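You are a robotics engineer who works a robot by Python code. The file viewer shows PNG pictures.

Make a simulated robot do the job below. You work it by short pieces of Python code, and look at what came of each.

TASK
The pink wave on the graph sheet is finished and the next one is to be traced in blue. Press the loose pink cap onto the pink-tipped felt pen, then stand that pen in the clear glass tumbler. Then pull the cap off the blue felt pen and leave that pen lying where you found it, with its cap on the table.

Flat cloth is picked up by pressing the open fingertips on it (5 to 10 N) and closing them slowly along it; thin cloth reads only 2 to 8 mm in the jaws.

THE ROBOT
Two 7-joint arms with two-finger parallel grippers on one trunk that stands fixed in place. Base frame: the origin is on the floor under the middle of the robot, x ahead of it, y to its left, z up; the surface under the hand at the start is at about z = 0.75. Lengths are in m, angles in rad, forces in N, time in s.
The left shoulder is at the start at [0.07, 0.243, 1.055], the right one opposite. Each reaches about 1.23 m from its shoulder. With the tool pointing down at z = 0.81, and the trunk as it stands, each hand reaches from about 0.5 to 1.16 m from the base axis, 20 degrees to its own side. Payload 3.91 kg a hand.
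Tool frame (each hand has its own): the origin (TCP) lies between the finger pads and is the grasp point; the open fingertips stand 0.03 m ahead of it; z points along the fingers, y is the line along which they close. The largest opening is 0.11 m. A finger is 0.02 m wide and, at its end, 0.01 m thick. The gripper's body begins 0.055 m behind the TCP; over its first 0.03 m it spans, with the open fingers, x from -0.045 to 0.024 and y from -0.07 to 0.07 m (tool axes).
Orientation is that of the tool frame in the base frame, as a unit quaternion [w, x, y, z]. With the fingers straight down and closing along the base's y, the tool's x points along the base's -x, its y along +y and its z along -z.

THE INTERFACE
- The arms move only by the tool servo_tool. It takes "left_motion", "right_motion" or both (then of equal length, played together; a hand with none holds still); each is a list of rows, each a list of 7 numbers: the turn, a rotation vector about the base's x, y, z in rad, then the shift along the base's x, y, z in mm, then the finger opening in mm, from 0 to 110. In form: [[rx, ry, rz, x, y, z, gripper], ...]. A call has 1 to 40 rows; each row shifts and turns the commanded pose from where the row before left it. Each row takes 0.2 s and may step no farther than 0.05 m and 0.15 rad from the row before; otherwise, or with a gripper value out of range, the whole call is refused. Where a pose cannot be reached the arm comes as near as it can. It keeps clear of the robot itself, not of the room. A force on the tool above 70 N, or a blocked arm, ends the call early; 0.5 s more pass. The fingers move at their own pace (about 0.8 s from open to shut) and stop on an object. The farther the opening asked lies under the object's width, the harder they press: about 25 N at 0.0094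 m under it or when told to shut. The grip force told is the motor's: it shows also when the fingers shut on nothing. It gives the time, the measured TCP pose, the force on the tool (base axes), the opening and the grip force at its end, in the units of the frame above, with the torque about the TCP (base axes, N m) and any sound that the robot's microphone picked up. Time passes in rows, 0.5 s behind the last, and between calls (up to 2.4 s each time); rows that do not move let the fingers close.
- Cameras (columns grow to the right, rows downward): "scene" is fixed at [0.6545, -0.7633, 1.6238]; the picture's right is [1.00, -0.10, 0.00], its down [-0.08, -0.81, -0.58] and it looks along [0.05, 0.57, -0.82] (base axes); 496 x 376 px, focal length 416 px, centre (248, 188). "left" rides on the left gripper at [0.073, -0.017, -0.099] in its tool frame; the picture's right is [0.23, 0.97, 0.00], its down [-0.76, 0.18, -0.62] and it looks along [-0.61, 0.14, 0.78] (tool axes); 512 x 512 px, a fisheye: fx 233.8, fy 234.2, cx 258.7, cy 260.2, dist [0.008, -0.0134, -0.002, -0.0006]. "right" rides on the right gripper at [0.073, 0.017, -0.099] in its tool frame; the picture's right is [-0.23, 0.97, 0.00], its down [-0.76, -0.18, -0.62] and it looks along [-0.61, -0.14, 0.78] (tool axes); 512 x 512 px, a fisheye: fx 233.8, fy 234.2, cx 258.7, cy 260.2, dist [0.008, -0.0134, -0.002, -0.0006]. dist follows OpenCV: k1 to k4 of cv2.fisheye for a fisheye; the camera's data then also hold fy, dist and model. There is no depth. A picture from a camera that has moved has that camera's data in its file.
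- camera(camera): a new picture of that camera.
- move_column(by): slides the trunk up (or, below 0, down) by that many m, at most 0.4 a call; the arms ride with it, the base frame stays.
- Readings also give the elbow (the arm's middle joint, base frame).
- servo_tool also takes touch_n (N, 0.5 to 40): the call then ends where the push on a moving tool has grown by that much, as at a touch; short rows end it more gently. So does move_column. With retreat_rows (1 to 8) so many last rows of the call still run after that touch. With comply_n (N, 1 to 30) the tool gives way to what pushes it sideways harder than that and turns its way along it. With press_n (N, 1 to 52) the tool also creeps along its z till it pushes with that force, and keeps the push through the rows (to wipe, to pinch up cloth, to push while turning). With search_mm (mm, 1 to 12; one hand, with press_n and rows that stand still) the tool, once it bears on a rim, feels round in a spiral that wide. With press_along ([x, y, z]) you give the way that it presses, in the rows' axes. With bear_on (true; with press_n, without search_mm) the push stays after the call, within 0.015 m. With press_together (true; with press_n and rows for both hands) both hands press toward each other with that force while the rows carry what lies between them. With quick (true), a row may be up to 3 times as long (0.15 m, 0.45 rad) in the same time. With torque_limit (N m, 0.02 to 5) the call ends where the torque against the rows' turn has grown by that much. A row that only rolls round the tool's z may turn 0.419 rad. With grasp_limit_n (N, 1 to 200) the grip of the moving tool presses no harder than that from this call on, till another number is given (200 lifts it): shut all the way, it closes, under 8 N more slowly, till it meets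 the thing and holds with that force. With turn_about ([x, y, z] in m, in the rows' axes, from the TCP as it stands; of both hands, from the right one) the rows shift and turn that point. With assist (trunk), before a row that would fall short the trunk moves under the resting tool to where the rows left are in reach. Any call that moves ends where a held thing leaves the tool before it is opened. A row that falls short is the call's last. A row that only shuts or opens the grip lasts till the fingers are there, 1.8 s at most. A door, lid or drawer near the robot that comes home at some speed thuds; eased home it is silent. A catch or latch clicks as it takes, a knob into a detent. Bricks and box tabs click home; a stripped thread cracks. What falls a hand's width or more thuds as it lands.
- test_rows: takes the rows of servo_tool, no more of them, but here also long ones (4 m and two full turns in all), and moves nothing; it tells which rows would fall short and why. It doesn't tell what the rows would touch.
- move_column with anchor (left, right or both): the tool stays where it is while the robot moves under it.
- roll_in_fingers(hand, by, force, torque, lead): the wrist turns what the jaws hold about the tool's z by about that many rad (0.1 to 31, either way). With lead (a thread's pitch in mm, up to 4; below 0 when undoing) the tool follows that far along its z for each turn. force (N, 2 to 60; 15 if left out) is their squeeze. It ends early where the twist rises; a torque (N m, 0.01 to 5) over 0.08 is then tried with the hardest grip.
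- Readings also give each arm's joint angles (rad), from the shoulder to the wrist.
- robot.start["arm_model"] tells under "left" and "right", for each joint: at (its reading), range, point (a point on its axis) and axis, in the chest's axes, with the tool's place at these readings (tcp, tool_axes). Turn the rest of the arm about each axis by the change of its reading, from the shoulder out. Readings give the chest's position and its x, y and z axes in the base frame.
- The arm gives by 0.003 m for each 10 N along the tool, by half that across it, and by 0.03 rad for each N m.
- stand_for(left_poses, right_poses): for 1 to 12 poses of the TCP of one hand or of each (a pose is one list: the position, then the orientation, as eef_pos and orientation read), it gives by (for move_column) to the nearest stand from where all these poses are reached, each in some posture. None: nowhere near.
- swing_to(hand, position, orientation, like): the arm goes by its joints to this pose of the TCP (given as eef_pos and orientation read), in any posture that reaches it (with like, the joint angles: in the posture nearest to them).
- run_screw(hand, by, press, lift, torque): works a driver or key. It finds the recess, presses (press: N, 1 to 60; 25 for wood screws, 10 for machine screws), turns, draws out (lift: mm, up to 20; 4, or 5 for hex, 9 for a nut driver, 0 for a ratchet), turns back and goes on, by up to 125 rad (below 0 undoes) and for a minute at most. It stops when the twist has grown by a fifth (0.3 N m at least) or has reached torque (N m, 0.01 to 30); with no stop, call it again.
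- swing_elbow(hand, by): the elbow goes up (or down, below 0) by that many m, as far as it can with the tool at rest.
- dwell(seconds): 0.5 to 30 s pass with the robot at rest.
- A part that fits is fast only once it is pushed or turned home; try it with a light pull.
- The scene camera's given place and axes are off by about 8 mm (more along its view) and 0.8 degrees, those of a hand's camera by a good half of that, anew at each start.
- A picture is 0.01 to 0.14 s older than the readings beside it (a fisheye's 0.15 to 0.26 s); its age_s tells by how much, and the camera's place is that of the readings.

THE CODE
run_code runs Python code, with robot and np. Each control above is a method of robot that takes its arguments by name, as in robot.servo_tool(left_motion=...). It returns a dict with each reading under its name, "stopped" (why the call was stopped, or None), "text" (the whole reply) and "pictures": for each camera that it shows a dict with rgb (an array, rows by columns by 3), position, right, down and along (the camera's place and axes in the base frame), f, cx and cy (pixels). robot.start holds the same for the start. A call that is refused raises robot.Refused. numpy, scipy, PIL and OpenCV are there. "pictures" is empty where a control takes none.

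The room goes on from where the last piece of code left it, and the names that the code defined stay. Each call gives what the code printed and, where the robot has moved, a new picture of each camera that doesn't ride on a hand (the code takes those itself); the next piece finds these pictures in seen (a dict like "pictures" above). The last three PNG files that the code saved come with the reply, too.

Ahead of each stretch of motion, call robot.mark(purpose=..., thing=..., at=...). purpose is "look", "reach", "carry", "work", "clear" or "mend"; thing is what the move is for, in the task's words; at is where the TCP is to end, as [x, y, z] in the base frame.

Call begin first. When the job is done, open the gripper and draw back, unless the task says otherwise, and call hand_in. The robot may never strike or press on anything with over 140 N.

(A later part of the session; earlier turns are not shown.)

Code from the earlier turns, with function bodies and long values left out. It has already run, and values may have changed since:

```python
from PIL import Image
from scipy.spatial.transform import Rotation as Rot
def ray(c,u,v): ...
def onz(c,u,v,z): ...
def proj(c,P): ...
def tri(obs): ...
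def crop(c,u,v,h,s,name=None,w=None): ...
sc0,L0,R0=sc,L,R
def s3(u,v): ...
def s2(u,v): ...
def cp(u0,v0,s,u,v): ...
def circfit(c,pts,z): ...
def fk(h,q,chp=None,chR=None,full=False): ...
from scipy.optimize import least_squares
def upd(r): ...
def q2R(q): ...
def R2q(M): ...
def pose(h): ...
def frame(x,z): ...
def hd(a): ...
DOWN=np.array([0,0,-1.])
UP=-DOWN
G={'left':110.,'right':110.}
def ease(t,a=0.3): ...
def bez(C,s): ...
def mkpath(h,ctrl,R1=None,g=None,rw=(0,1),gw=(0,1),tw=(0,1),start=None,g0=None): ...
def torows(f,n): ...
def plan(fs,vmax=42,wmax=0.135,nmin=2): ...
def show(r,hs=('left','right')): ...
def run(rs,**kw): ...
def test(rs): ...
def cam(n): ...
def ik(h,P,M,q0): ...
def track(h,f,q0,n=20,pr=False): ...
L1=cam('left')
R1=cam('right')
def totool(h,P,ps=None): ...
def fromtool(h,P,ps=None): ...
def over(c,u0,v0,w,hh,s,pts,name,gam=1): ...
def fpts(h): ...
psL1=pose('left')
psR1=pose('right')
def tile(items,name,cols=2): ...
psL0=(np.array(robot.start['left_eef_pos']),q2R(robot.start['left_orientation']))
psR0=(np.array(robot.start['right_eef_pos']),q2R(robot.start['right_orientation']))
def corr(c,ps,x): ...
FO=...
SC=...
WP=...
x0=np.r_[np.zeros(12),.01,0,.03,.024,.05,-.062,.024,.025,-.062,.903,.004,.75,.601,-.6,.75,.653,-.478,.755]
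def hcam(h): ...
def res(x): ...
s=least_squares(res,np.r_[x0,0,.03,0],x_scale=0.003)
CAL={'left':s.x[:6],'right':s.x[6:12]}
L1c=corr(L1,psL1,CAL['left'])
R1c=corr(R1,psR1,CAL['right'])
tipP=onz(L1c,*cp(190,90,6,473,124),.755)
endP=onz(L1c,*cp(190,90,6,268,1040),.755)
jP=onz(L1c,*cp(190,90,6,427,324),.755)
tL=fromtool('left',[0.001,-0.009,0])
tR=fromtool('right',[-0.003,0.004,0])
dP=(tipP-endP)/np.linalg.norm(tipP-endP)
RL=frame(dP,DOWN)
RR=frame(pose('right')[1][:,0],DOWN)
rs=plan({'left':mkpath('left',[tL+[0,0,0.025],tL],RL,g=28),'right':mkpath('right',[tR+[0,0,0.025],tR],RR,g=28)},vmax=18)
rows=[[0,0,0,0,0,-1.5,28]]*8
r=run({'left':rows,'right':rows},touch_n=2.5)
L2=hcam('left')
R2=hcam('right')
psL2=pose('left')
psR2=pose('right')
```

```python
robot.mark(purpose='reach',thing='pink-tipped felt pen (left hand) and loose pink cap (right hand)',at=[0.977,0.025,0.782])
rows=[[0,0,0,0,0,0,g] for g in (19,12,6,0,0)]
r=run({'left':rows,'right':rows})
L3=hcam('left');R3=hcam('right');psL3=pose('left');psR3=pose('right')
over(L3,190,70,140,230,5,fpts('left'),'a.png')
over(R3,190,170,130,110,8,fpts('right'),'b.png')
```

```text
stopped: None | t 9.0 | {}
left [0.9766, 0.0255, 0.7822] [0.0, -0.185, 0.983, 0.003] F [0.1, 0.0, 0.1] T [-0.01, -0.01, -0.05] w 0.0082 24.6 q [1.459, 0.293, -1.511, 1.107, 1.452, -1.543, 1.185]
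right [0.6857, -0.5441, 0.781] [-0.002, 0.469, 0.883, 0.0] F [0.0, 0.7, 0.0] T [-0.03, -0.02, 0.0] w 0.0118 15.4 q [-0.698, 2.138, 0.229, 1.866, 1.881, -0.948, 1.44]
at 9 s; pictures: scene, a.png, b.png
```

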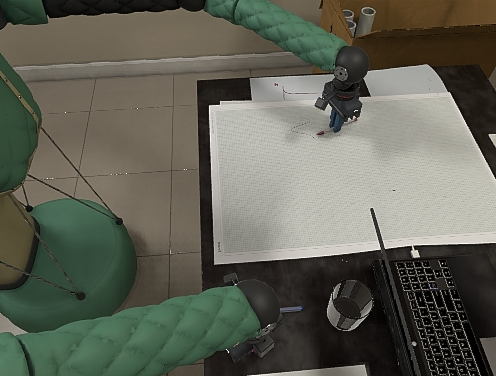

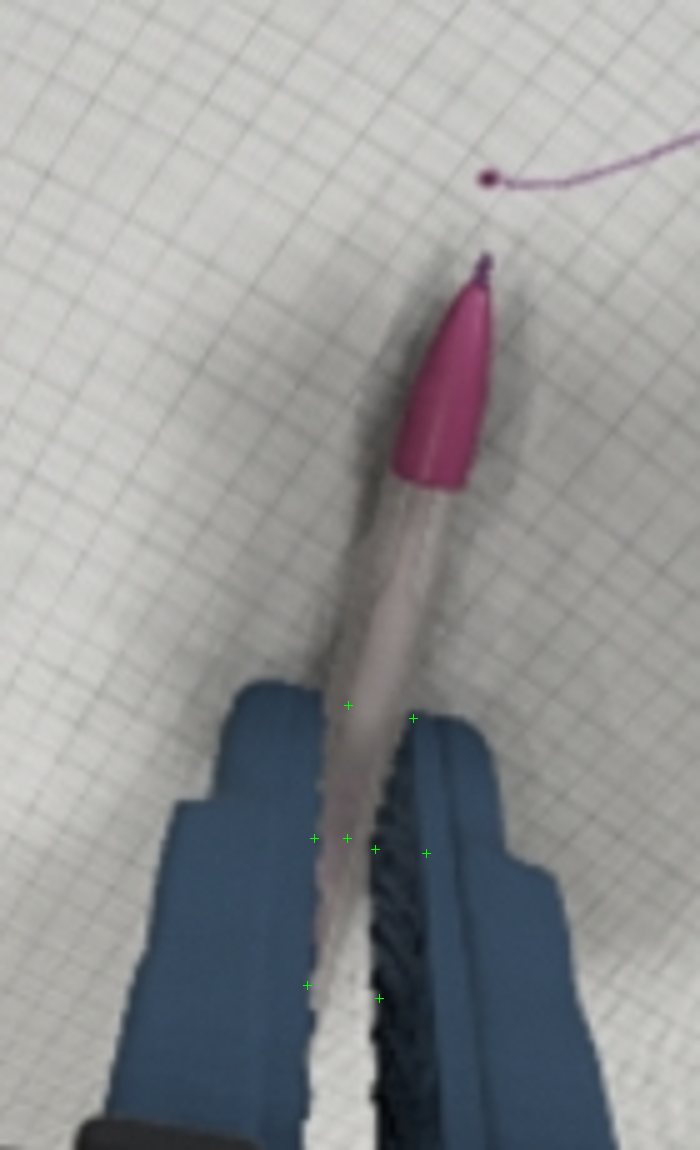

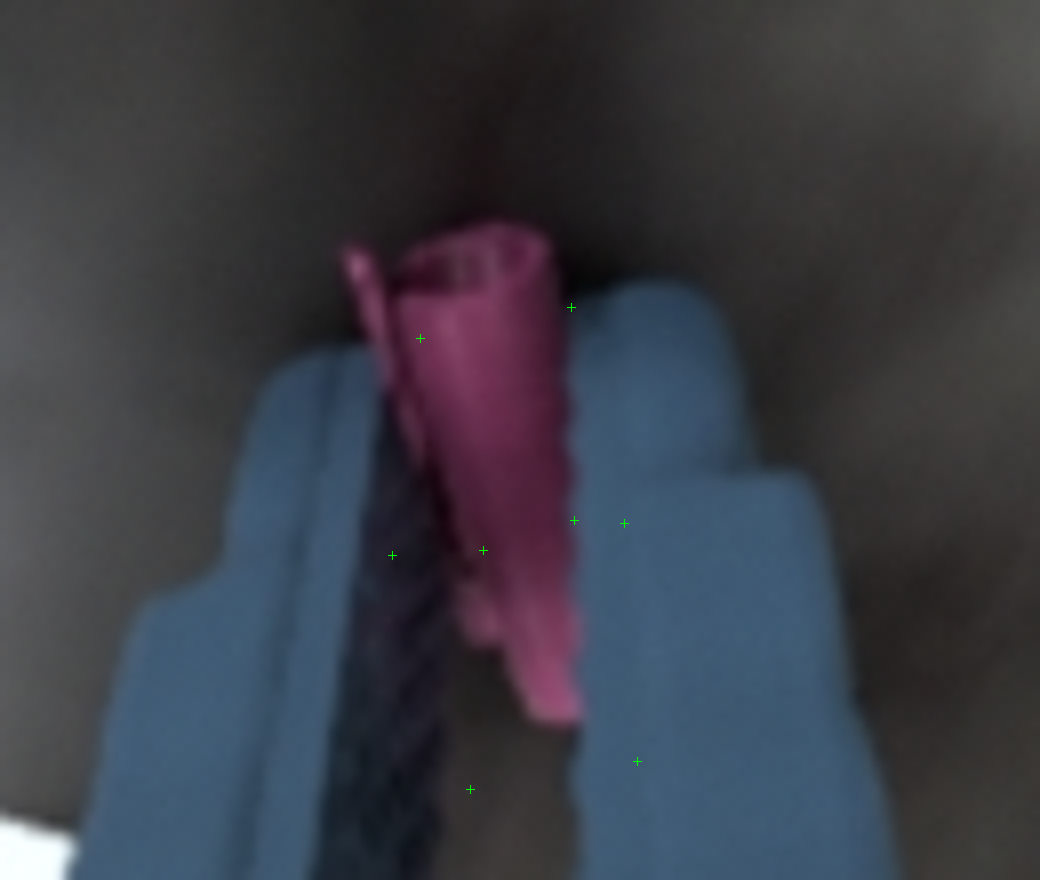

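```python
from scipy.spatial import cKDTree
def box(x0,x1,y0,y1,z0,z1,d=0.01):
    g=[np.linspace(a,b,max(2,int((b-a)/d)+1)) for a,b in((x0,x1),(y0,y1),(z0,z1))]
    return np.array(np.meshgrid(*g)).reshape(3,-1).T
def handpts(h,w):
    w=w/2000;sy=-1 if h=='left' else 1
    sp=np.random.RandomState(0).randn(300,3);sp=sp/np.linalg.norm(sp,axis=1)[:,None]*0.055+[0,0,-0.19]
    return np.vstack([box(-.01,.01,w,w+.012,0,.031,.005),box(-.01,.01,-w-.012,-w,0,.031,.005),box(-.012,.012,w,w+.02,-.055,0,.005),box(-.012,.012,-w-.02,-w,-.055,0,.005),
      box(-.045,.024,-.07,.07,-.085,-.055),box(-.05,.04,-.07,.07,-.14,-.085),box(.04,.10,sy*.017-.028,sy*.017+.028,-.135,-.08),sp])
def screen_d(P):
    a=np.array([0.995,0.775]);b=np.array([0.895,1.022]);q=P[:,[0,2]];t=np.clip((q-a)@(b-a)/((b-a)@(b-a)),0,1)
    d=np.linalg.norm(q-a-t[:,None]*(b-a),axis=1);dy=np.maximum(0,np.maximum(P[:,1]+0.39,-0.8-P[:,1]));return np.hypot(d,dy).min()-0.005
TC=np.array([0.882,-0.501])
def tumb_d(P):
    r=np.maximum(0,np.linalg.norm(P[:,:2]-TC,axis=1)-0.041);return np.hypot(r,np.maximum(0,P[:,2]-0.85)).min()
def check(fs,held={},n=16,wd={}):
    for i in range(n+1):
        W={};s='%2d'%i
        for h in('left','right'):
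            P,M,g=fs[h](i/n) if h in fs else (*pose(h),G[h])
            g=max(g,10);W[h]=handpts(h,g)@M.T+P
            if h in fs:
                s+=' | %s %s zmin %.3f scr %.3f tum %.3f'%(h[0],P.round(3),W[h][:,2].min(),screen_d(W[h]),tumb_d(W[h]))
                if h in held:
                    H=np.array(held[h])@M.T+P;s+=' held z %.3f scr %.3f'%(H[:,2].min(),screen_d(H))
        print(s,'| hands %.3f'%cKDTree(W['left']).query(W['right'])[0].min())
# where the things sit in the jaws
tipT=totool('left',onz(L3,*cp(190,70,5,487,254),.7555));jT=totool('left',onz(L3,*cp(190,70,5,428,478),.7555));print('tip',tipT,'junction',jT)
mT=totool('right',onz(R3,*cp(190,170,8,474,258),.756));print('mouth',mT)
MP=np.array([0.76,-0.28,0.95]);hl,hr=-72,28
RLm=frame(UP,hd(hl));RRm=frame(DOWN,hd(hr))
pL=MP-RLm@np.array([0,0,0.0267]);pR=MP+[0,0,0.068+0.018+0.014]-RRm@np.array([0,0.001,0.025])
p0=pose('left')[0];p1=pose('right')[0]
fs={'left':mkpath('left',[p0+[0,0,0.13],pL+[0.02,0.10,0.0],pL],RLm,rw=(.1,.95)),'right':mkpath('right',[p1+[0,0,0.17],pR+[-0.04,-0.09,0.02],pR],RRm,rw=(.1,.95))}
check(fs,{'left':[[.068,0,.027],[-.075,0,.027]]})
rs=plan(fs,vmax=40);print(len(rs['left']));t=test(rs);print(t.keys())
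```

```text
tip [ 0.0666 -0.0025  0.0266] junction [ 0.0409 -0.0023  0.0266]
mouth [0.0178 0.0005 0.0251]
 0 | l [0.977 0.026 0.782] zmin 0.751 scr 0.330 tum 0.407 held z 0.755 scr 0.395 | r [ 0.686 -0.544  0.781] zmin 0.750 scr 0.147 tum 0.079 | hands 0.448
 1 | l [0.977 0.025 0.786] zmin 0.755 scr 0.330 tum 0.407 held z 0.759 scr 0.394 | r [ 0.686 -0.544  0.785] zmin 0.754 scr 0.145 tum 0.079 | hands 0.448
 2 | l [0.976 0.025 0.798] zmin 0.767 scr 0.330 tum 0.407 held z 0.771 scr 0.393 | r [ 0.686 -0.544  0.796] zmin 0.765 scr 0.141 tum 0.079 | hands 0.447
 3 | l [0.971 0.021 0.817] zmin 0.786 scr 0.329 tum 0.406 held z 0.788 scr 0.385 | r [ 0.686 -0.542  0.816] zmin 0.784 scr 0.138 tum 0.083 | hands 0.445
 4 | l [0.96  0.011 0.841] zmin 0.808 scr 0.323 tum 0.405 held z 0.807 scr 0.370 | r [ 0.686 -0.537  0.842] zmin 0.809 scr 0.138 tum 0.099 | hands 0.439
 5 | l [ 0.942 -0.007  0.866] zmin 0.832 scr 0.310 tum 0.403 held z 0.825 scr 0.347 | r [ 0.687 -0.527  0.875] zmin 0.841 scr 0.147 tum 0.129 | hands 0.421
 6 | l [ 0.918 -0.029  0.887] zmin 0.851 scr 0.299 tum 0.403 held z 0.837 scr 0.318 | r [ 0.689 -0.512  0.909] zmin 0.874 scr 0.153 tum 0.128 | hands 0.402
 7 | l [ 0.894 -0.054  0.903] zmin 0.868 scr 0.291 tum 0.375 held z 0.845 scr 0.291 | r [ 0.691 -0.492  0.941] zmin 0.905 scr 0.166 tum 0.140 | hands 0.380
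 8 | l [ 0.869 -0.08   0.916] zmin 0.882 scr 0.277 tum 0.350 held z 0.850 scr 0.265 | r [ 0.694 -0.469  0.969] zmin 0.936 scr 0.174 tum 0.158 | hands 0.355
 9 | l [ 0.844 -0.108  0.927] zmin 0.896 scr 0.254 tum 0.326 held z 0.855 scr 0.242 | r [ 0.699 -0.443  0.995] zmin 0.964 scr 0.162 tum 0.175 | hands 0.313
10 | l [ 0.82  -0.136  0.935] zmin 0.902 scr 0.232 tum 0.305 held z 0.859 scr 0.222 | r [ 0.704 -0.414  1.017] zmin 0.966 scr 0.154 tum 0.193 | hands 0.248
11 | l [ 0.797 -0.167  0.942] zmin 0.902 scr 0.213 tum 0.285 held z 0.864 scr 0.204 | r [ 0.71  -0.382  1.035] zmin 0.965 scr 0.145 tum 0.215 | hands 0.184
12 | l [ 0.777 -0.196  0.946] zmin 0.902 scr 0.196 tum 0.263 held z 0.868 scr 0.192 | r [ 0.718 -0.35   1.047] zmin 0.962 scr 0.142 tum 0.237 | hands 0.129
13 | l [ 0.764 -0.221  0.949] zmin 0.901 scr 0.184 tum 0.247 held z 0.872 scr 0.183 | r [ 0.726 -0.325  1.052] zmin 0.958 scr 0.145 tum 0.239 | hands 0.095
14 | l [ 0.756 -0.239  0.95 ] zmin 0.899 scr 0.175 tum 0.234 held z 0.874 scr 0.176 | r [ 0.733 -0.307  1.052] zmin 0.954 scr 0.148 tum 0.238 | hands 0.083
15 | l [ 0.753 -0.251  0.95 ] zmin 0.895 scr 0.170 tum 0.226 held z 0.875 scr 0.171 | r [ 0.737 -0.296  1.051] zmin 0.951 scr 0.150 tum 0.236 | hands 0.068
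16 | l [ 0.752 -0.255  0.95 ] zmin 0.895 scr 0.168 tum 0.223 held z 0.875 scr 0.169 | r [ 0.738 -0.293  1.05 ] zmin 0.950 scr 0.151 tum 0.236 | hands 0.062
26
every row is in reach
dict_keys(['stopped', 'text', 'every row is in reach', 'pictures'])
at 9 s; pictures: scene
```

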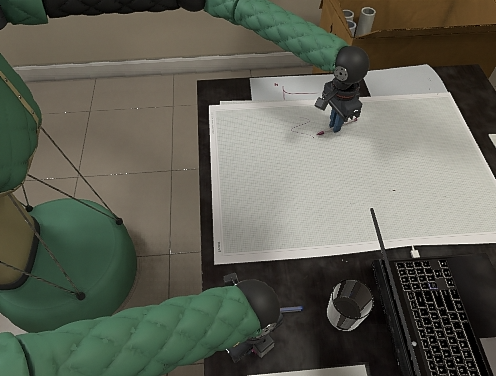

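```python
robot.mark(purpose='carry',thing='pink cap over the tip of the pink-tipped felt pen',at=[float(v) for v in pR])
r=run(rs);print(r['left_elbow'],r['right_elbow'],r['chest position'])
L4=hcam('left');R4=hcam('right');psL4=pose('left');psR4=pose('right')
Image.fromarray(L4['rgb']).resize((1024,1024),Image.BICUBIC).save('L.png')
Image.fromarray(R4['rgb']).resize((1024,1024),Image.BICUBIC).save('R.png')
```

```text
stopped: stopped in row 25 (left hand): the arm was blocked (forearm on something outside); the commanded pose is now the measured one | t 14.3 | {}
left [0.7568, -0.2383, 0.9505] [0.406, 0.572, -0.435, 0.565] F [0.3, 0.1, 0.3] T [-0.02, 0.06, 0.01] w 0.0082 25.5 q [0.946, 0.29, -0.991, 1.822, 1.131, -0.478, 3.014]
right [0.7319, -0.3104, 1.0524] [0.677, -0.158, 0.698, 0.171] F [0.1, 0.2, 0.0] T [0.01, 0.01, -0.02] w 0.0118 15.2 q [-0.86, 1.855, 0.796, 2.272, -0.243, -0.463, 1.965]
[0.5074, 0.3655, 0.7627] [0.2215, -0.7547, 1.1506] [0.009, -0.0045, 1.0551]
at 14 s; pictures: scene, L.png, R.png
```

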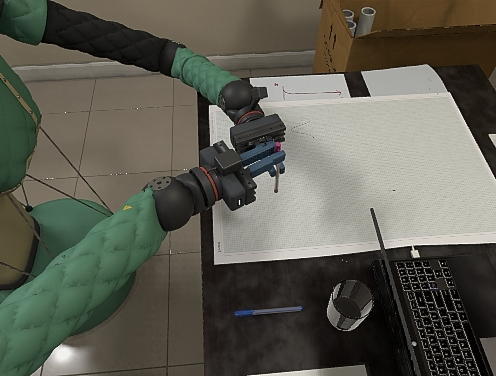

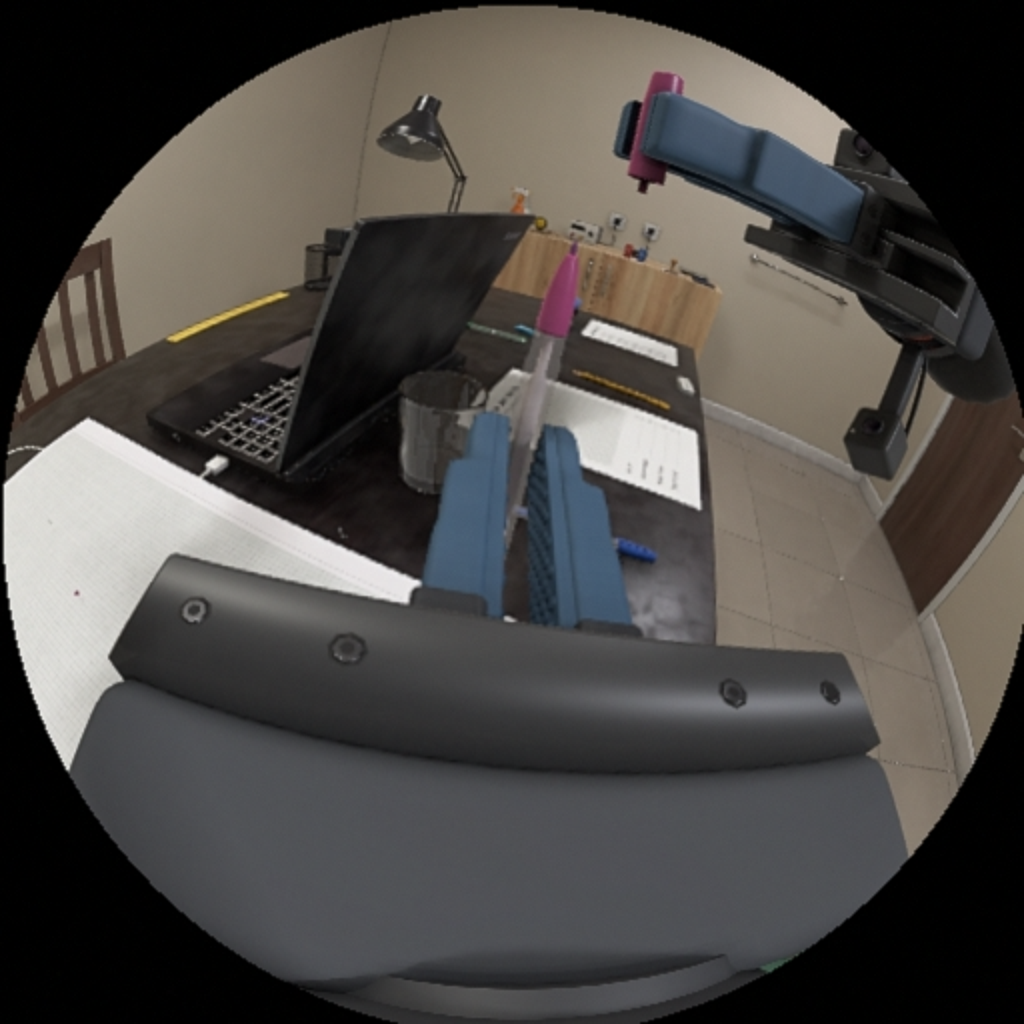

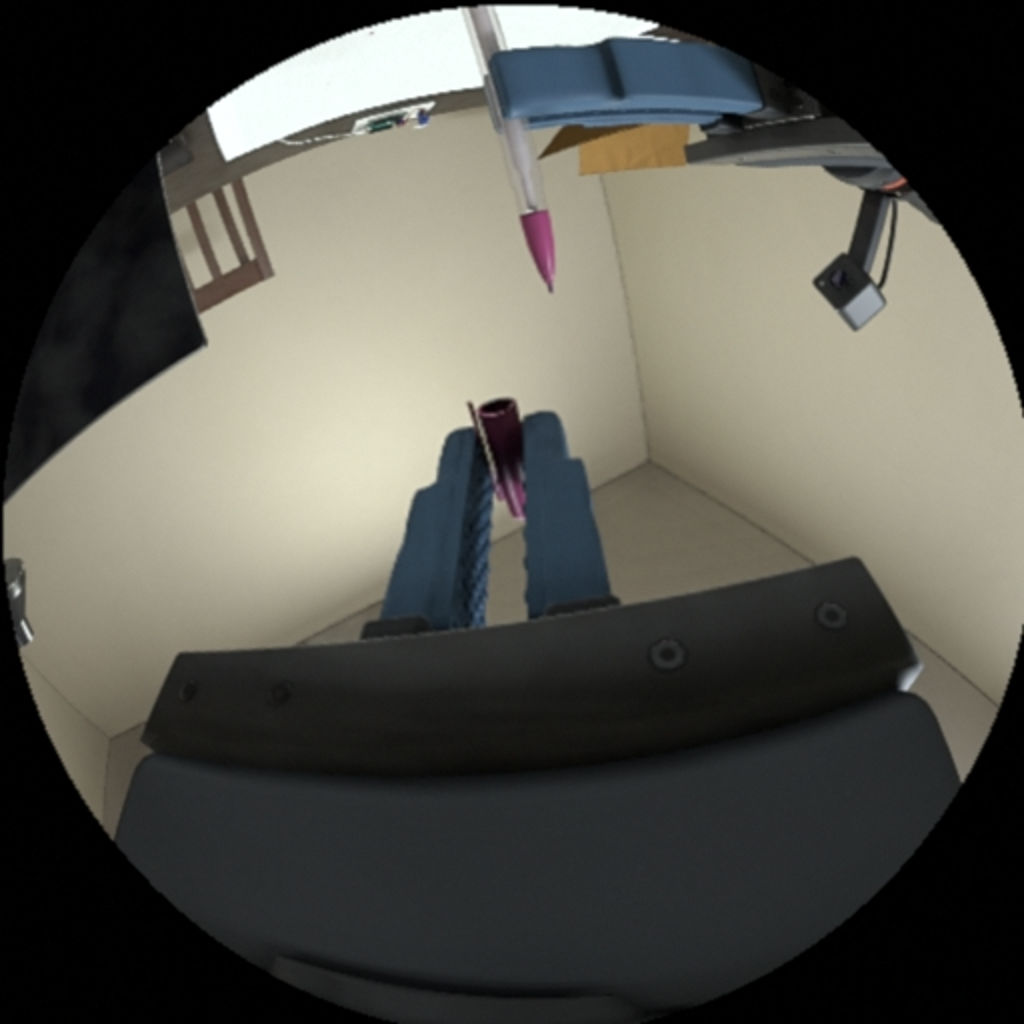

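```python
robot.mark(purpose='mend',thing='left forearm off the table corner',at=[0.757,-0.238,1.03])
r=upd(robot.move_column(by=0.08));show(r);print(r['left_elbow'],r['right_elbow'],r['chest position'])
L5=hcam('left');R5=hcam('right');psL5=pose('left');psR5=pose('right')
over(L5,250,25,110,160,7,[],'a.png',gam=.8)
over(R5,215,90,90,180,6,[],'b.png',gam=.7)
s5=cam('scene');Image.fromarray(np.abs(s5['rgb'].astype(int)-sc0['rgb']).clip(0,85).astype(np.uint8)*3).resize((992,752)).save('c.png')
```

```text
stopped: None | t 15.8 | {}
left [0.7568, -0.2384, 1.0303] [0.407, 0.572, -0.436, 0.564] F [-0.2, -0.2, 0.3] T [0.0, 0.01, 0.0] w 0.0082 25.0 q [0.946, 0.29, -0.991, 1.826, 1.127, -0.48, 3.018]
right [0.7326, -0.3089, 1.1322] [0.677, -0.156, 0.699, 0.169] F [0.0, -0.3, -0.3] T [0.01, 0.03, -0.03] w 0.0118 15.2 q [-0.859, 1.855, 0.792, 2.274, -0.246, -0.464, 1.967]
[0.5095, 0.3708, 0.8427] [0.2185, -0.7502, 1.2316] [0.0091, -0.0032, 1.1347]
at 16 s; pictures: scene, a.png, b.png, c.png
```

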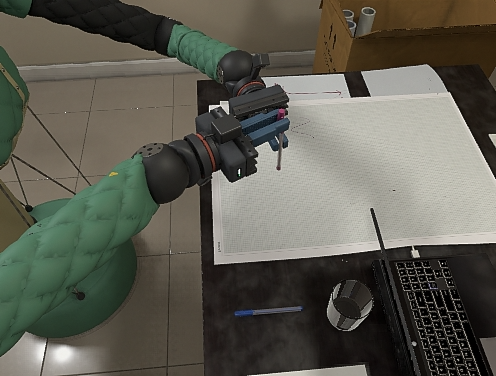

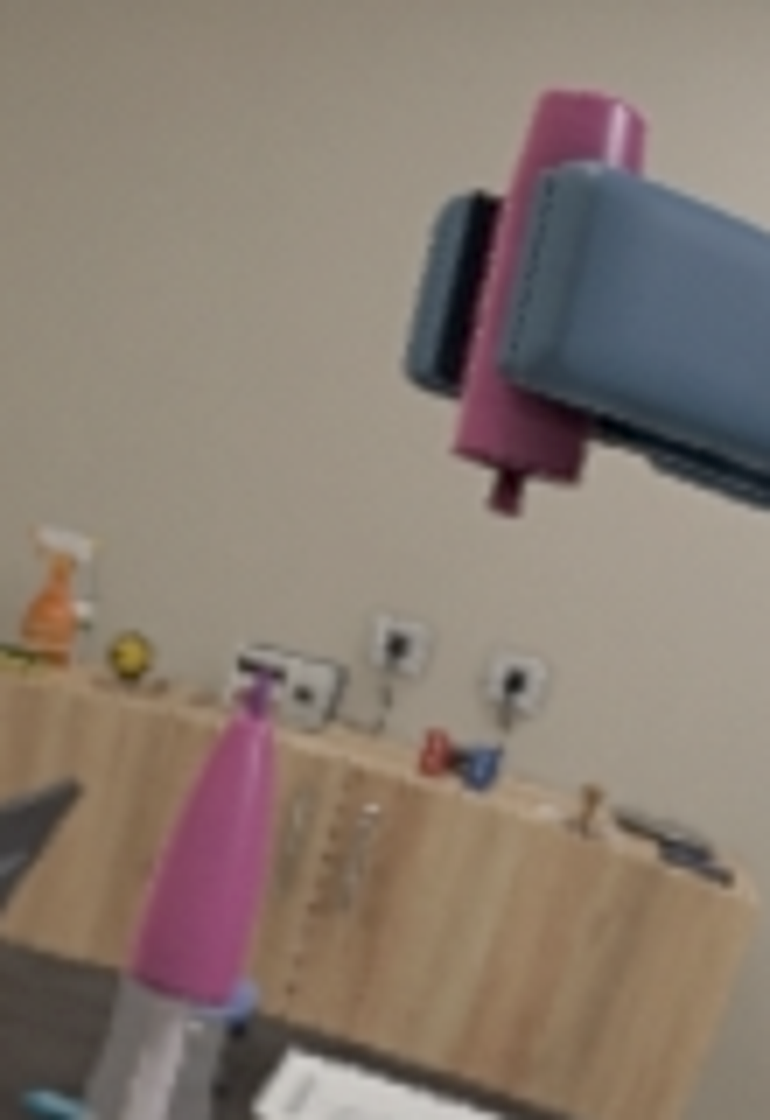

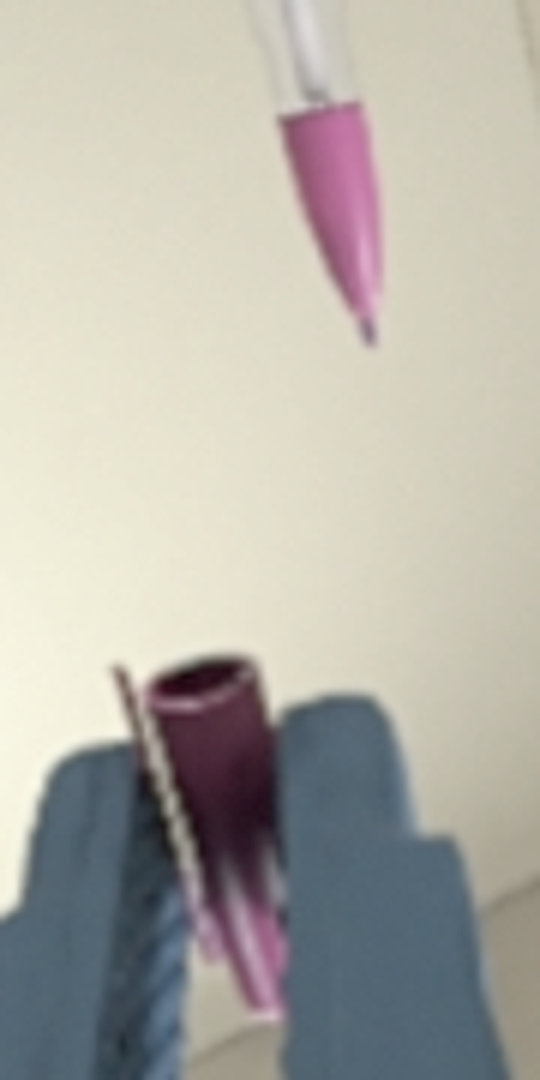

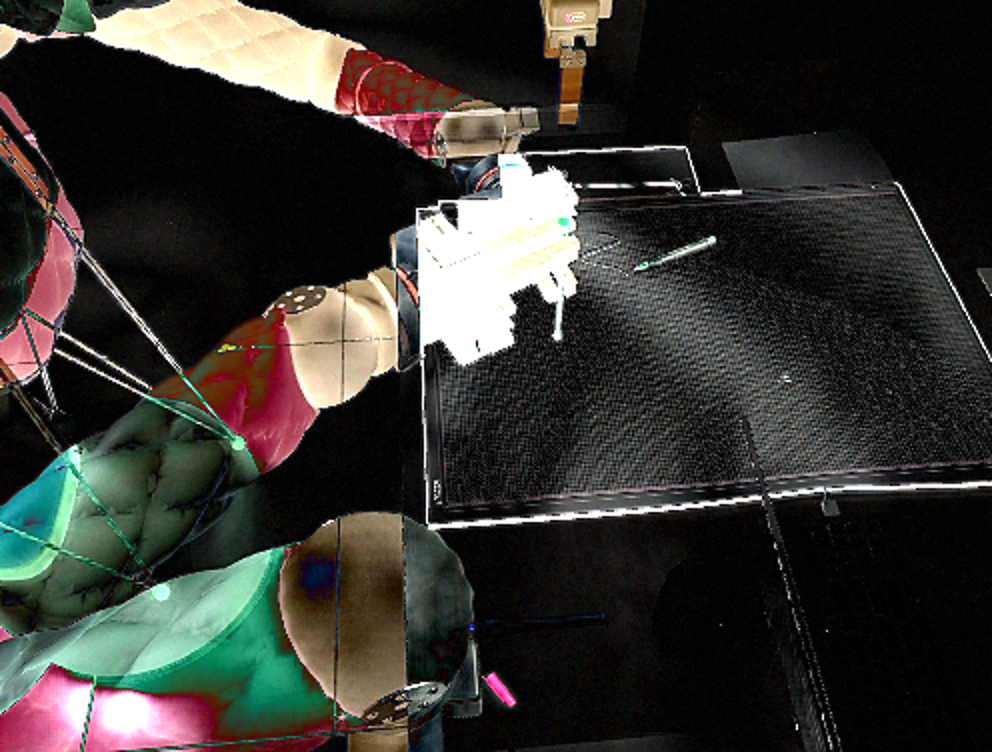

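```python
def a_(u,v): return (L5,*cp(250,25,7,u,v))
def b_(u,v): return (R5,*cp(215,90,6,u,v))
tip,e1=tri([a_(265,672),b_(372,348)]);jn,e2=tri([a_(184,991),b_(320,110)]);mo,e3=tri([a_(517,466),b_(203,683)]);cl,e4=tri([a_(594,105),b_(275,1000)])
print(e1,e2,e3,e4)
print('pen in left tool',totool('left',tip),totool('left',jn))
print('cap in right tool',totool('right',mo),totool('right',cl))
print('world',tip,jn,mo,cl)
print('axes',(tip-jn)/np.linalg.norm(tip-jn),pose('left')[1][:,0],(cl-mo)/np.linalg.norm(cl-mo),-pose('right')[1][:,0])
s5=cam('scene');over(s5,230,85,90,100,9,[tip,mo,cl,fromtool('left',[-.075,-.001,.0266])],'c.png')
Image.fromarray(R5['rgb']).resize((1024,1024),Image.BICUBIC).save('R.png')
```

```text
[array([-2.375 ,  5.3658]), array([1.0226, 4.9544])] [array([-0.7343,  4.7259]), array([-0.2638,  4.3671])] [array([-3.1135,  3.546 ]), array([2.4196, 4.9107])] [array([-3.63  ,  2.2443]), array([2.7563, 3.4641])]
pen in left tool [ 0.0636 -0.0028  0.0261] [ 0.0371 -0.0014  0.027 ]
cap in right tool [0.0149 0.001  0.0262] [-0.0245 -0.0003  0.0268]
world [ 0.7661 -0.2651  1.093 ] [ 0.7654 -0.2653  1.0665] [ 0.7551 -0.2961  1.1167] [ 0.7575 -0.2974  1.156 ]
axes [0.0256 0.0087 0.9996] [-0.0153 -0.0396  0.9991] [ 0.0612 -0.033   0.9976] [ 0.0345 -0.0107  0.9993]
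at 16 s; pictures: c.png, R.png
```

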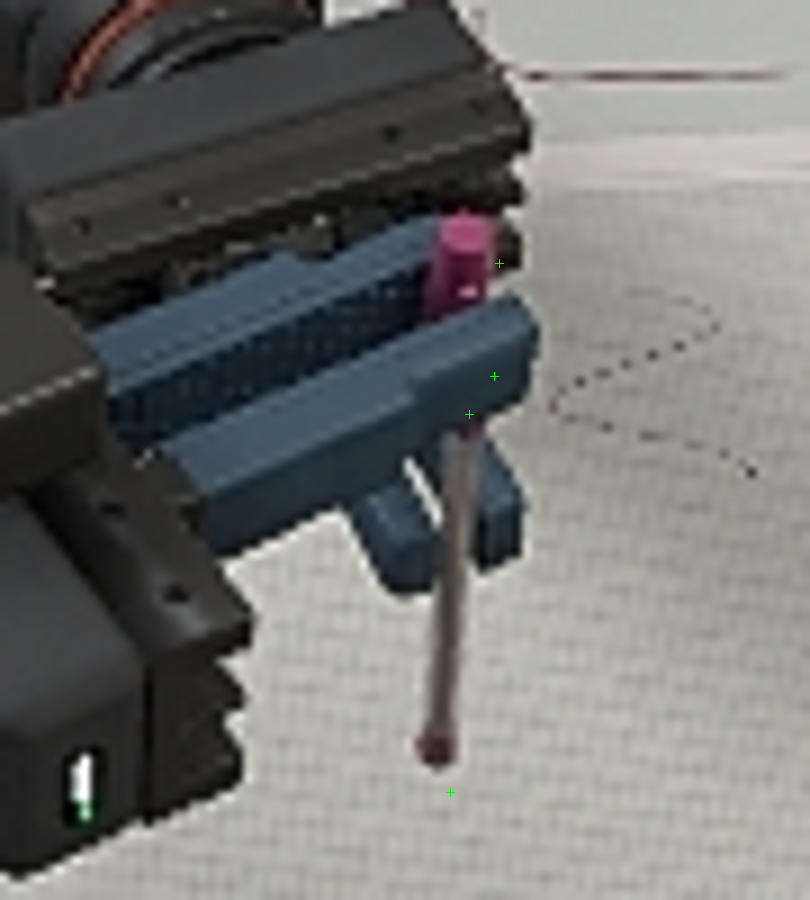

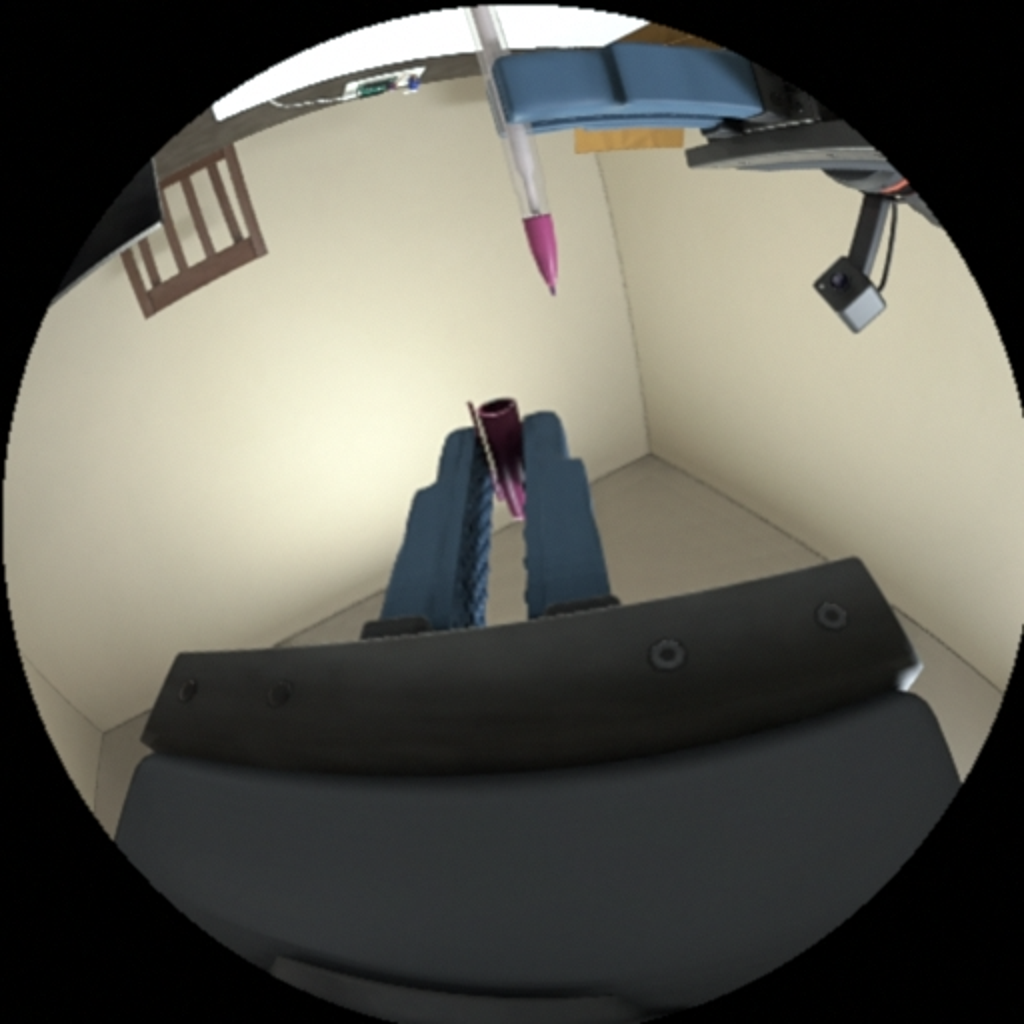

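```python
def uncorr(c,ps,x):
    p,M=ps;c=dict(c);dR=Rot.from_rotvec(M@x[3:6]).as_matrix().T
    c['position']=np.array(c['position'])-M@x[:3]
    for k in('right','down','along'): c[k]=dR@np.array(c[k])
    return c
L5r=uncorr(L5,psL5,CAL['left']);R5r=uncorr(R5,psR5,CAL['right'])
L2r=uncorr(L2,psL2,CAL['left']);R2r=uncorr(R2,psR2,CAL['right'])
PAIRS=[[(0,L5r,psL5,a_(*a)[1:]),(1,R5r,psR5,b_(*b)[1:])] for a,b in [((265,672),(372,348)),((184,991),(320,110)),((517,466),(203,683))]]
def res2(x):
    e=list(res(x[:33]));X=[x[:6],x[6:12]]
    for i,o in enumerate(PAIRS):
        for h,c,ps,px in o: e+=list((proj(corr(c,ps,X[h]),x[33+3*i:36+3*i])-px)/0.5)
    return np.array(e)
s2_=least_squares(res2,np.r_[s.x,tip,jn,mo],x_scale=0.003);print(s2_.x,s2_.fun.round(1))
CAL={'left':s2_.x[:6],'right':s2_.x[6:12]}
L5=corr(L5r,psL5,CAL['left']);R5=corr(R5r,psR5,CAL['right'])
tip,jn,mo=s2_.x[33:].reshape(3,3);cl,e4=tri([a_(594,105),b_(275,1000)])
print('pen in left tool',totool('left',tip),totool('left',jn))
print('cap in right tool',totool('right',mo),totool('right',cl),e4)
over(R5,215,0,90,160,7,[tip-pose('left')[1][:,0]*t for t in np.arange(0,0.11,0.01)],'b.png',gam=1.5)
over(L5,235,110,70,170,7,[tip-pose('left')[1][:,0]*t for t in np.arange(0,0.14,0.01)],'a.png')
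```

```text
[-0.0044 -0.0005  0.0015  0.0057 -0.0041  0.0048 -0.0041  0.0027  0.0041
  0.0027 -0.0031 -0.0037  0.0098  0.0019  0.0289  0.0213  0.048  -0.0653
  0.0212  0.0264 -0.0653  0.9083  0.0027  0.7504  0.6065 -0.6001  0.7517
  0.6572 -0.4797  0.755   0.001   0.0293 -0.0008  0.7658 -0.2661  1.0926
  0.7656 -0.2651  1.0669  0.7544 -0.297   1.1152] [-3.5 -0.8 -2.8  0.2  0.3  0.4 -0.6 -0.2  1.4  1.1  1.7 -1.6 -2.2  1.
 -1.2 -0.9  3.   0.4  1.7 -0.1  1.8 -0.  -0.3 -0.8  0.4  1.1 -0.1 -0.8
  1.  -0.3  0.1 -0.3 -0.6  0.3 -0.4 -0.2 -0.5 -0.  -0.5  0.4  0.  -0.3
  1.   0.4 -0.  -0.2  0.2  0.4  0.  -0.2 -0.3  0.2 -0.1 -0.2 -0.3  0.5
 -1.8 -0.2  0.6  1.1 -0.8  1.  -1.6  1.1  1.7  0.5 -0.6 -0.7 -0.2 -1.1
 -0.2  0.4  0.  -1.7 -0.2  0.5  0.1  0.6  0.1 -0.9  0.1 -1.  -0.8  1.1
  0.5  1. ]
pen in left tool [ 0.0632 -0.0022  0.027 ] [ 0.0375 -0.0017  0.0269]
cap in right tool [0.0164 0.0004 0.0253] [-0.0219 -0.0011  0.0255] [array([-0.8389,  0.5173]), array([0.6614, 0.8329])]
at 16 s; pictures: b.png, a.png
```

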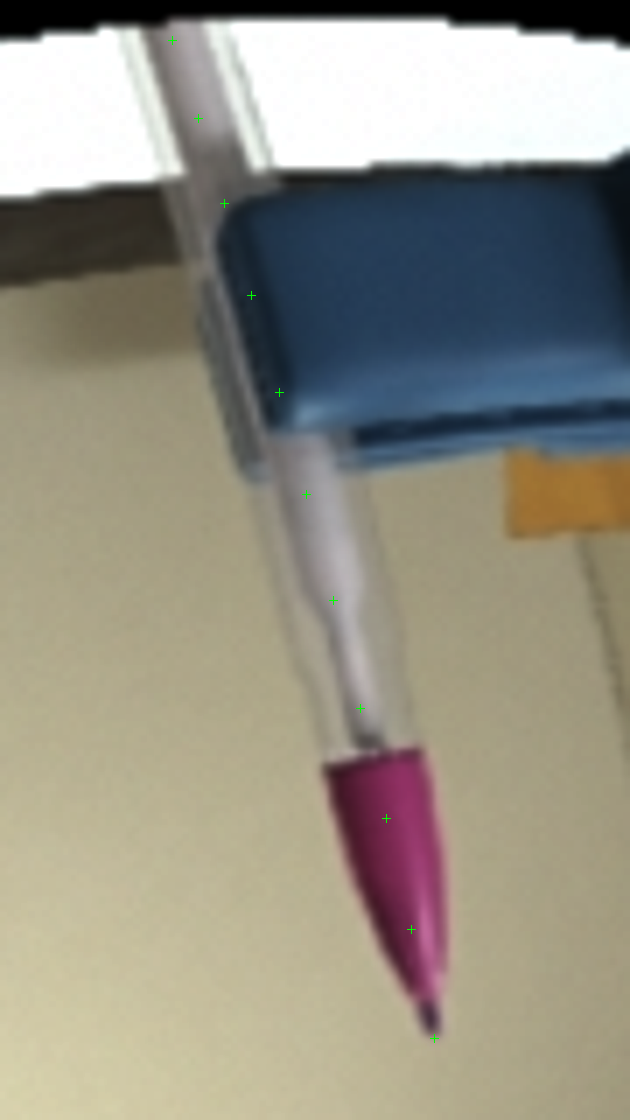

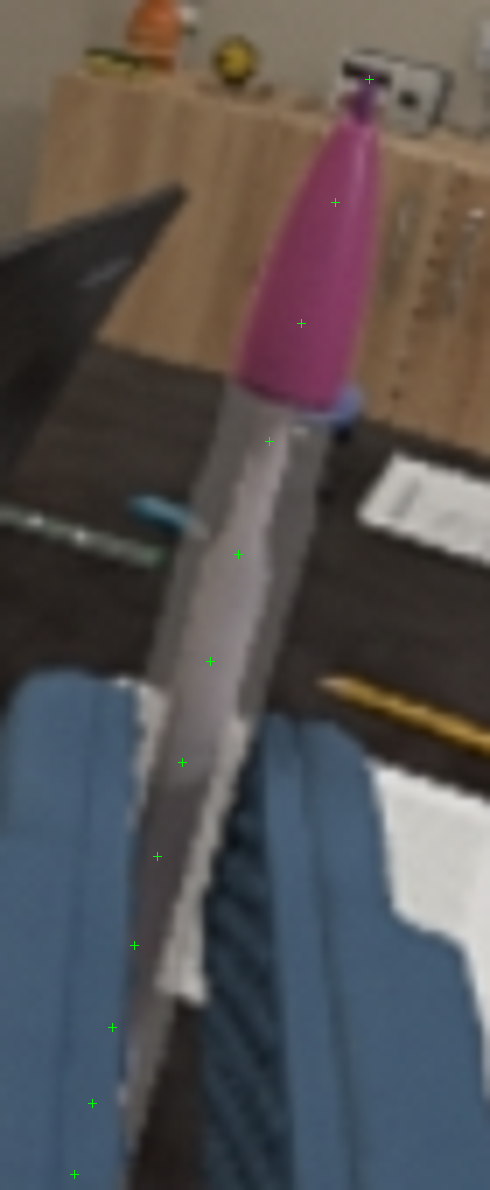

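```python
penAx_t=np.array([1,-0.012,0.]);penAx_t/=np.linalg.norm(penAx_t)
capAx_t=np.array([1,0.025,-0.008]);capAx_t/=np.linalg.norm(capAx_t)
tip_t=np.array([0.0632,-0.0022,0.027]);mo_t=np.array([0.0164,0.0004,0.0253])
def align(a,b):
    a=a/np.linalg.norm(a);b=b/np.linalg.norm(b);v=np.cross(a,b);s_=np.linalg.norm(v)
    return Rot.from_rotvec(v/max(s_,1e-12)*np.arctan2(s_,a@b)).as_matrix()
ax=pose('left')[1]@penAx_t;tipW=fromtool('left',tip_t)
M=pose('right')[1];M2=align(M@capAx_t,-ax)@M
P2=tipW+ax*0.006-M2@mo_t
print(P2,pose('right')[0],Rot.from_matrix(M2@M.T).magnitude())
fs={'right':mkpath('right',[P2+ax*0.014,P2],M2)}
rs=plan(fs,vmax=12);n=len(rs['right']);print(n)
for i,row in enumerate(rs['right']): row[6]=3.0 if i<2 else 0.0
test(rs)
robot.mark(purpose='carry',thing='pink cap over the tip of the pink-tipped felt pen',at=[float(v) for v in P2])
r=run(rs);show(r,['left'])
L6=hcam('left');R6=hcam('right');psL6=pose('left');psR6=pose('right')
ax=pose('left')[1]@penAx_t;tipW=fromtool('left',tip_t)
pts=[tipW+ax*t for t in np.arange(-0.03,0.06,0.01)]
over(L6,255,15,90,160,7,pts,'a.png',gam=.8)
over(R6,205,130,80,140,8,pts,'b.png',gam=.7)
print('mouth vs tip',fromtool('right',mo_t)-tipW)
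```

```text
[ 0.7429 -0.2782  1.1143] [ 0.7326 -0.3089  1.1322] 0.057081652372203334
5
every row is in reach
stopped: None | t 17.3 | {}
right [0.7431, -0.2794, 1.1144] [0.697, -0.157, 0.68, 0.164] F [0.2, 0.2, 0.2] T [-0.04, 0.01, -0.01] w 0.0118 15.5 q [-0.895, 1.951, 0.754, 2.272, -0.445, -0.599, 2.149]
stopped: None | t 17.3 | {}
left [0.7569, -0.239, 1.0313] [0.406, 0.572, -0.435, 0.564] F [1.1, -0.6, 0.4] T [-0.01, -0.02, -0.01] w 0.0082 24.4 q [0.946, 0.29, -0.99, 1.827, 1.124, -0.482, 3.021]
mouth vs tip [ 0.     -0.0009  0.0051]
at 17 s; pictures: scene, a.png, b.png
```

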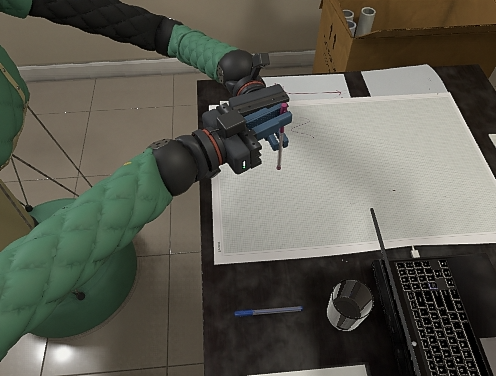

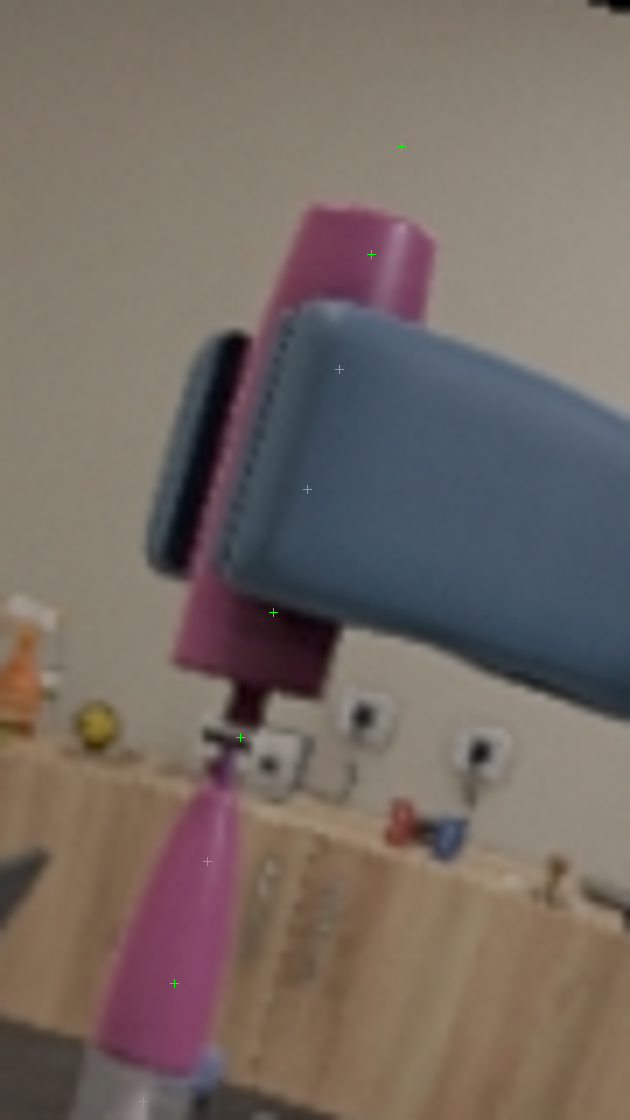

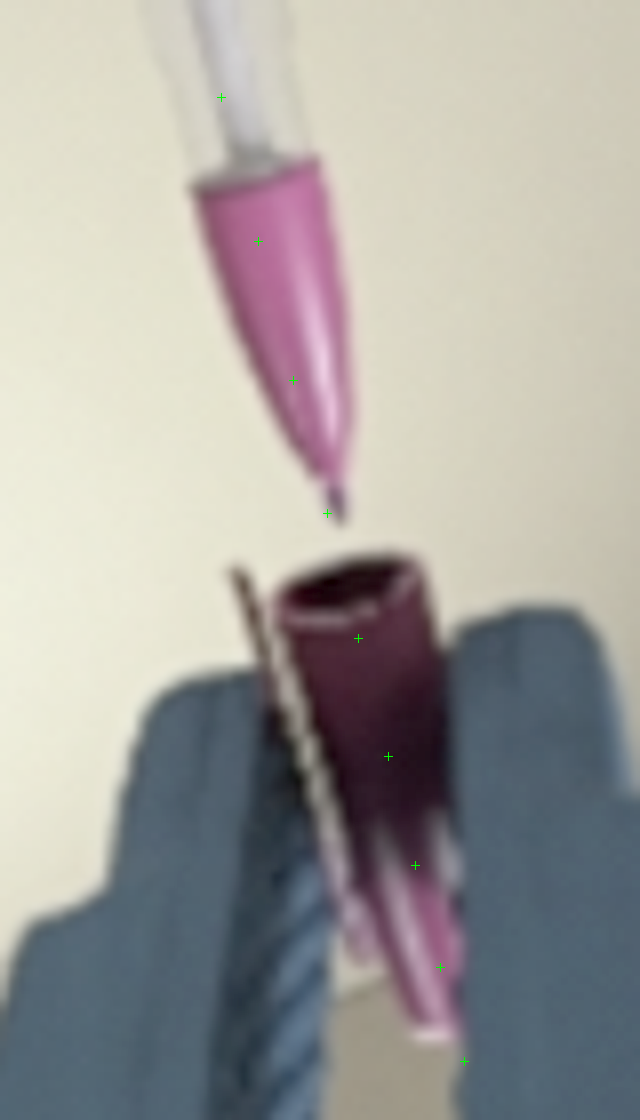

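```python
ax=pose('left')[1]@penAx_t
steps=[3,5,5,5,4,4,3,2,2,1.5,1.5,1,1,1,1,1]
rows=[]
for i,d in enumerate(steps):
    v=-ax*d+(pose('right')[1][:,1]*0.2 if i<2 else 0);rows.append([0,0,0,*map(float,v),0])
robot.mark(purpose='work',thing='press the pink cap onto the pink-tipped felt pen',at=[float(v) for v in pose('right')[0]-ax*0.038])
r=run({'right':rows},touch_n=5);show(r,['left']);print([l for l in r['text'].split('\n') if 'sound' in l or 'click' in l])
def look2():
    global Lc,Rc
    Lc=hcam('left');Rc=hcam('right')
    ax=pose('left')[1]@penAx_t;tipW=fromtool('left',tip_t)
    pts=[tipW+ax*t for t in np.arange(-0.05,0.03,0.01)]
    over(Lc,240,70,90,160,7,pts,'a.png',gam=.8)
    over(Rc,205,130,80,140,8,pts,'b.png',gam=.7)
    d=fromtool('right',mo_t)-tipW;print('depth',-d@ax,'side',d-ax*(d@ax))
look2()
```

```text
stopped: stopped in row 16 (right hand): the force on the tool changed by as much as was asked; the commanded pose now lies on the row's line, as far along as the tool got | t 21.4 | {}
right [0.7423, -0.2773, 1.0762] [0.699, -0.158, 0.678, 0.166] F [0.5, 0.0, 0.9] T [0.02, -0.02, 0.0] w 0.0118 14.8 q [-0.897, 2.002, 0.649, 2.265, -0.595, -0.677, 2.285]
stopped: stopped in row 16 (right hand): the force on the tool changed by as much as was asked; the commanded pose now lies on the row's line, as far along as the tool got | t 21.4 | {}
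left [0.7563, -0.2372, 1.0304] [0.407, 0.571, -0.436, 0.564] F [-1.7, 0.8, -1.2] T [0.0, -0.01, 0.01] w 0.0082 24.3 q [0.944, 0.29, -0.991, 1.826, 1.127, -0.48, 3.016]
[]
depth 0.03208301394645216 side [-0.0001 -0.0017 -0.0001]
at 21 s; pictures: scene, a.png, b.png
```

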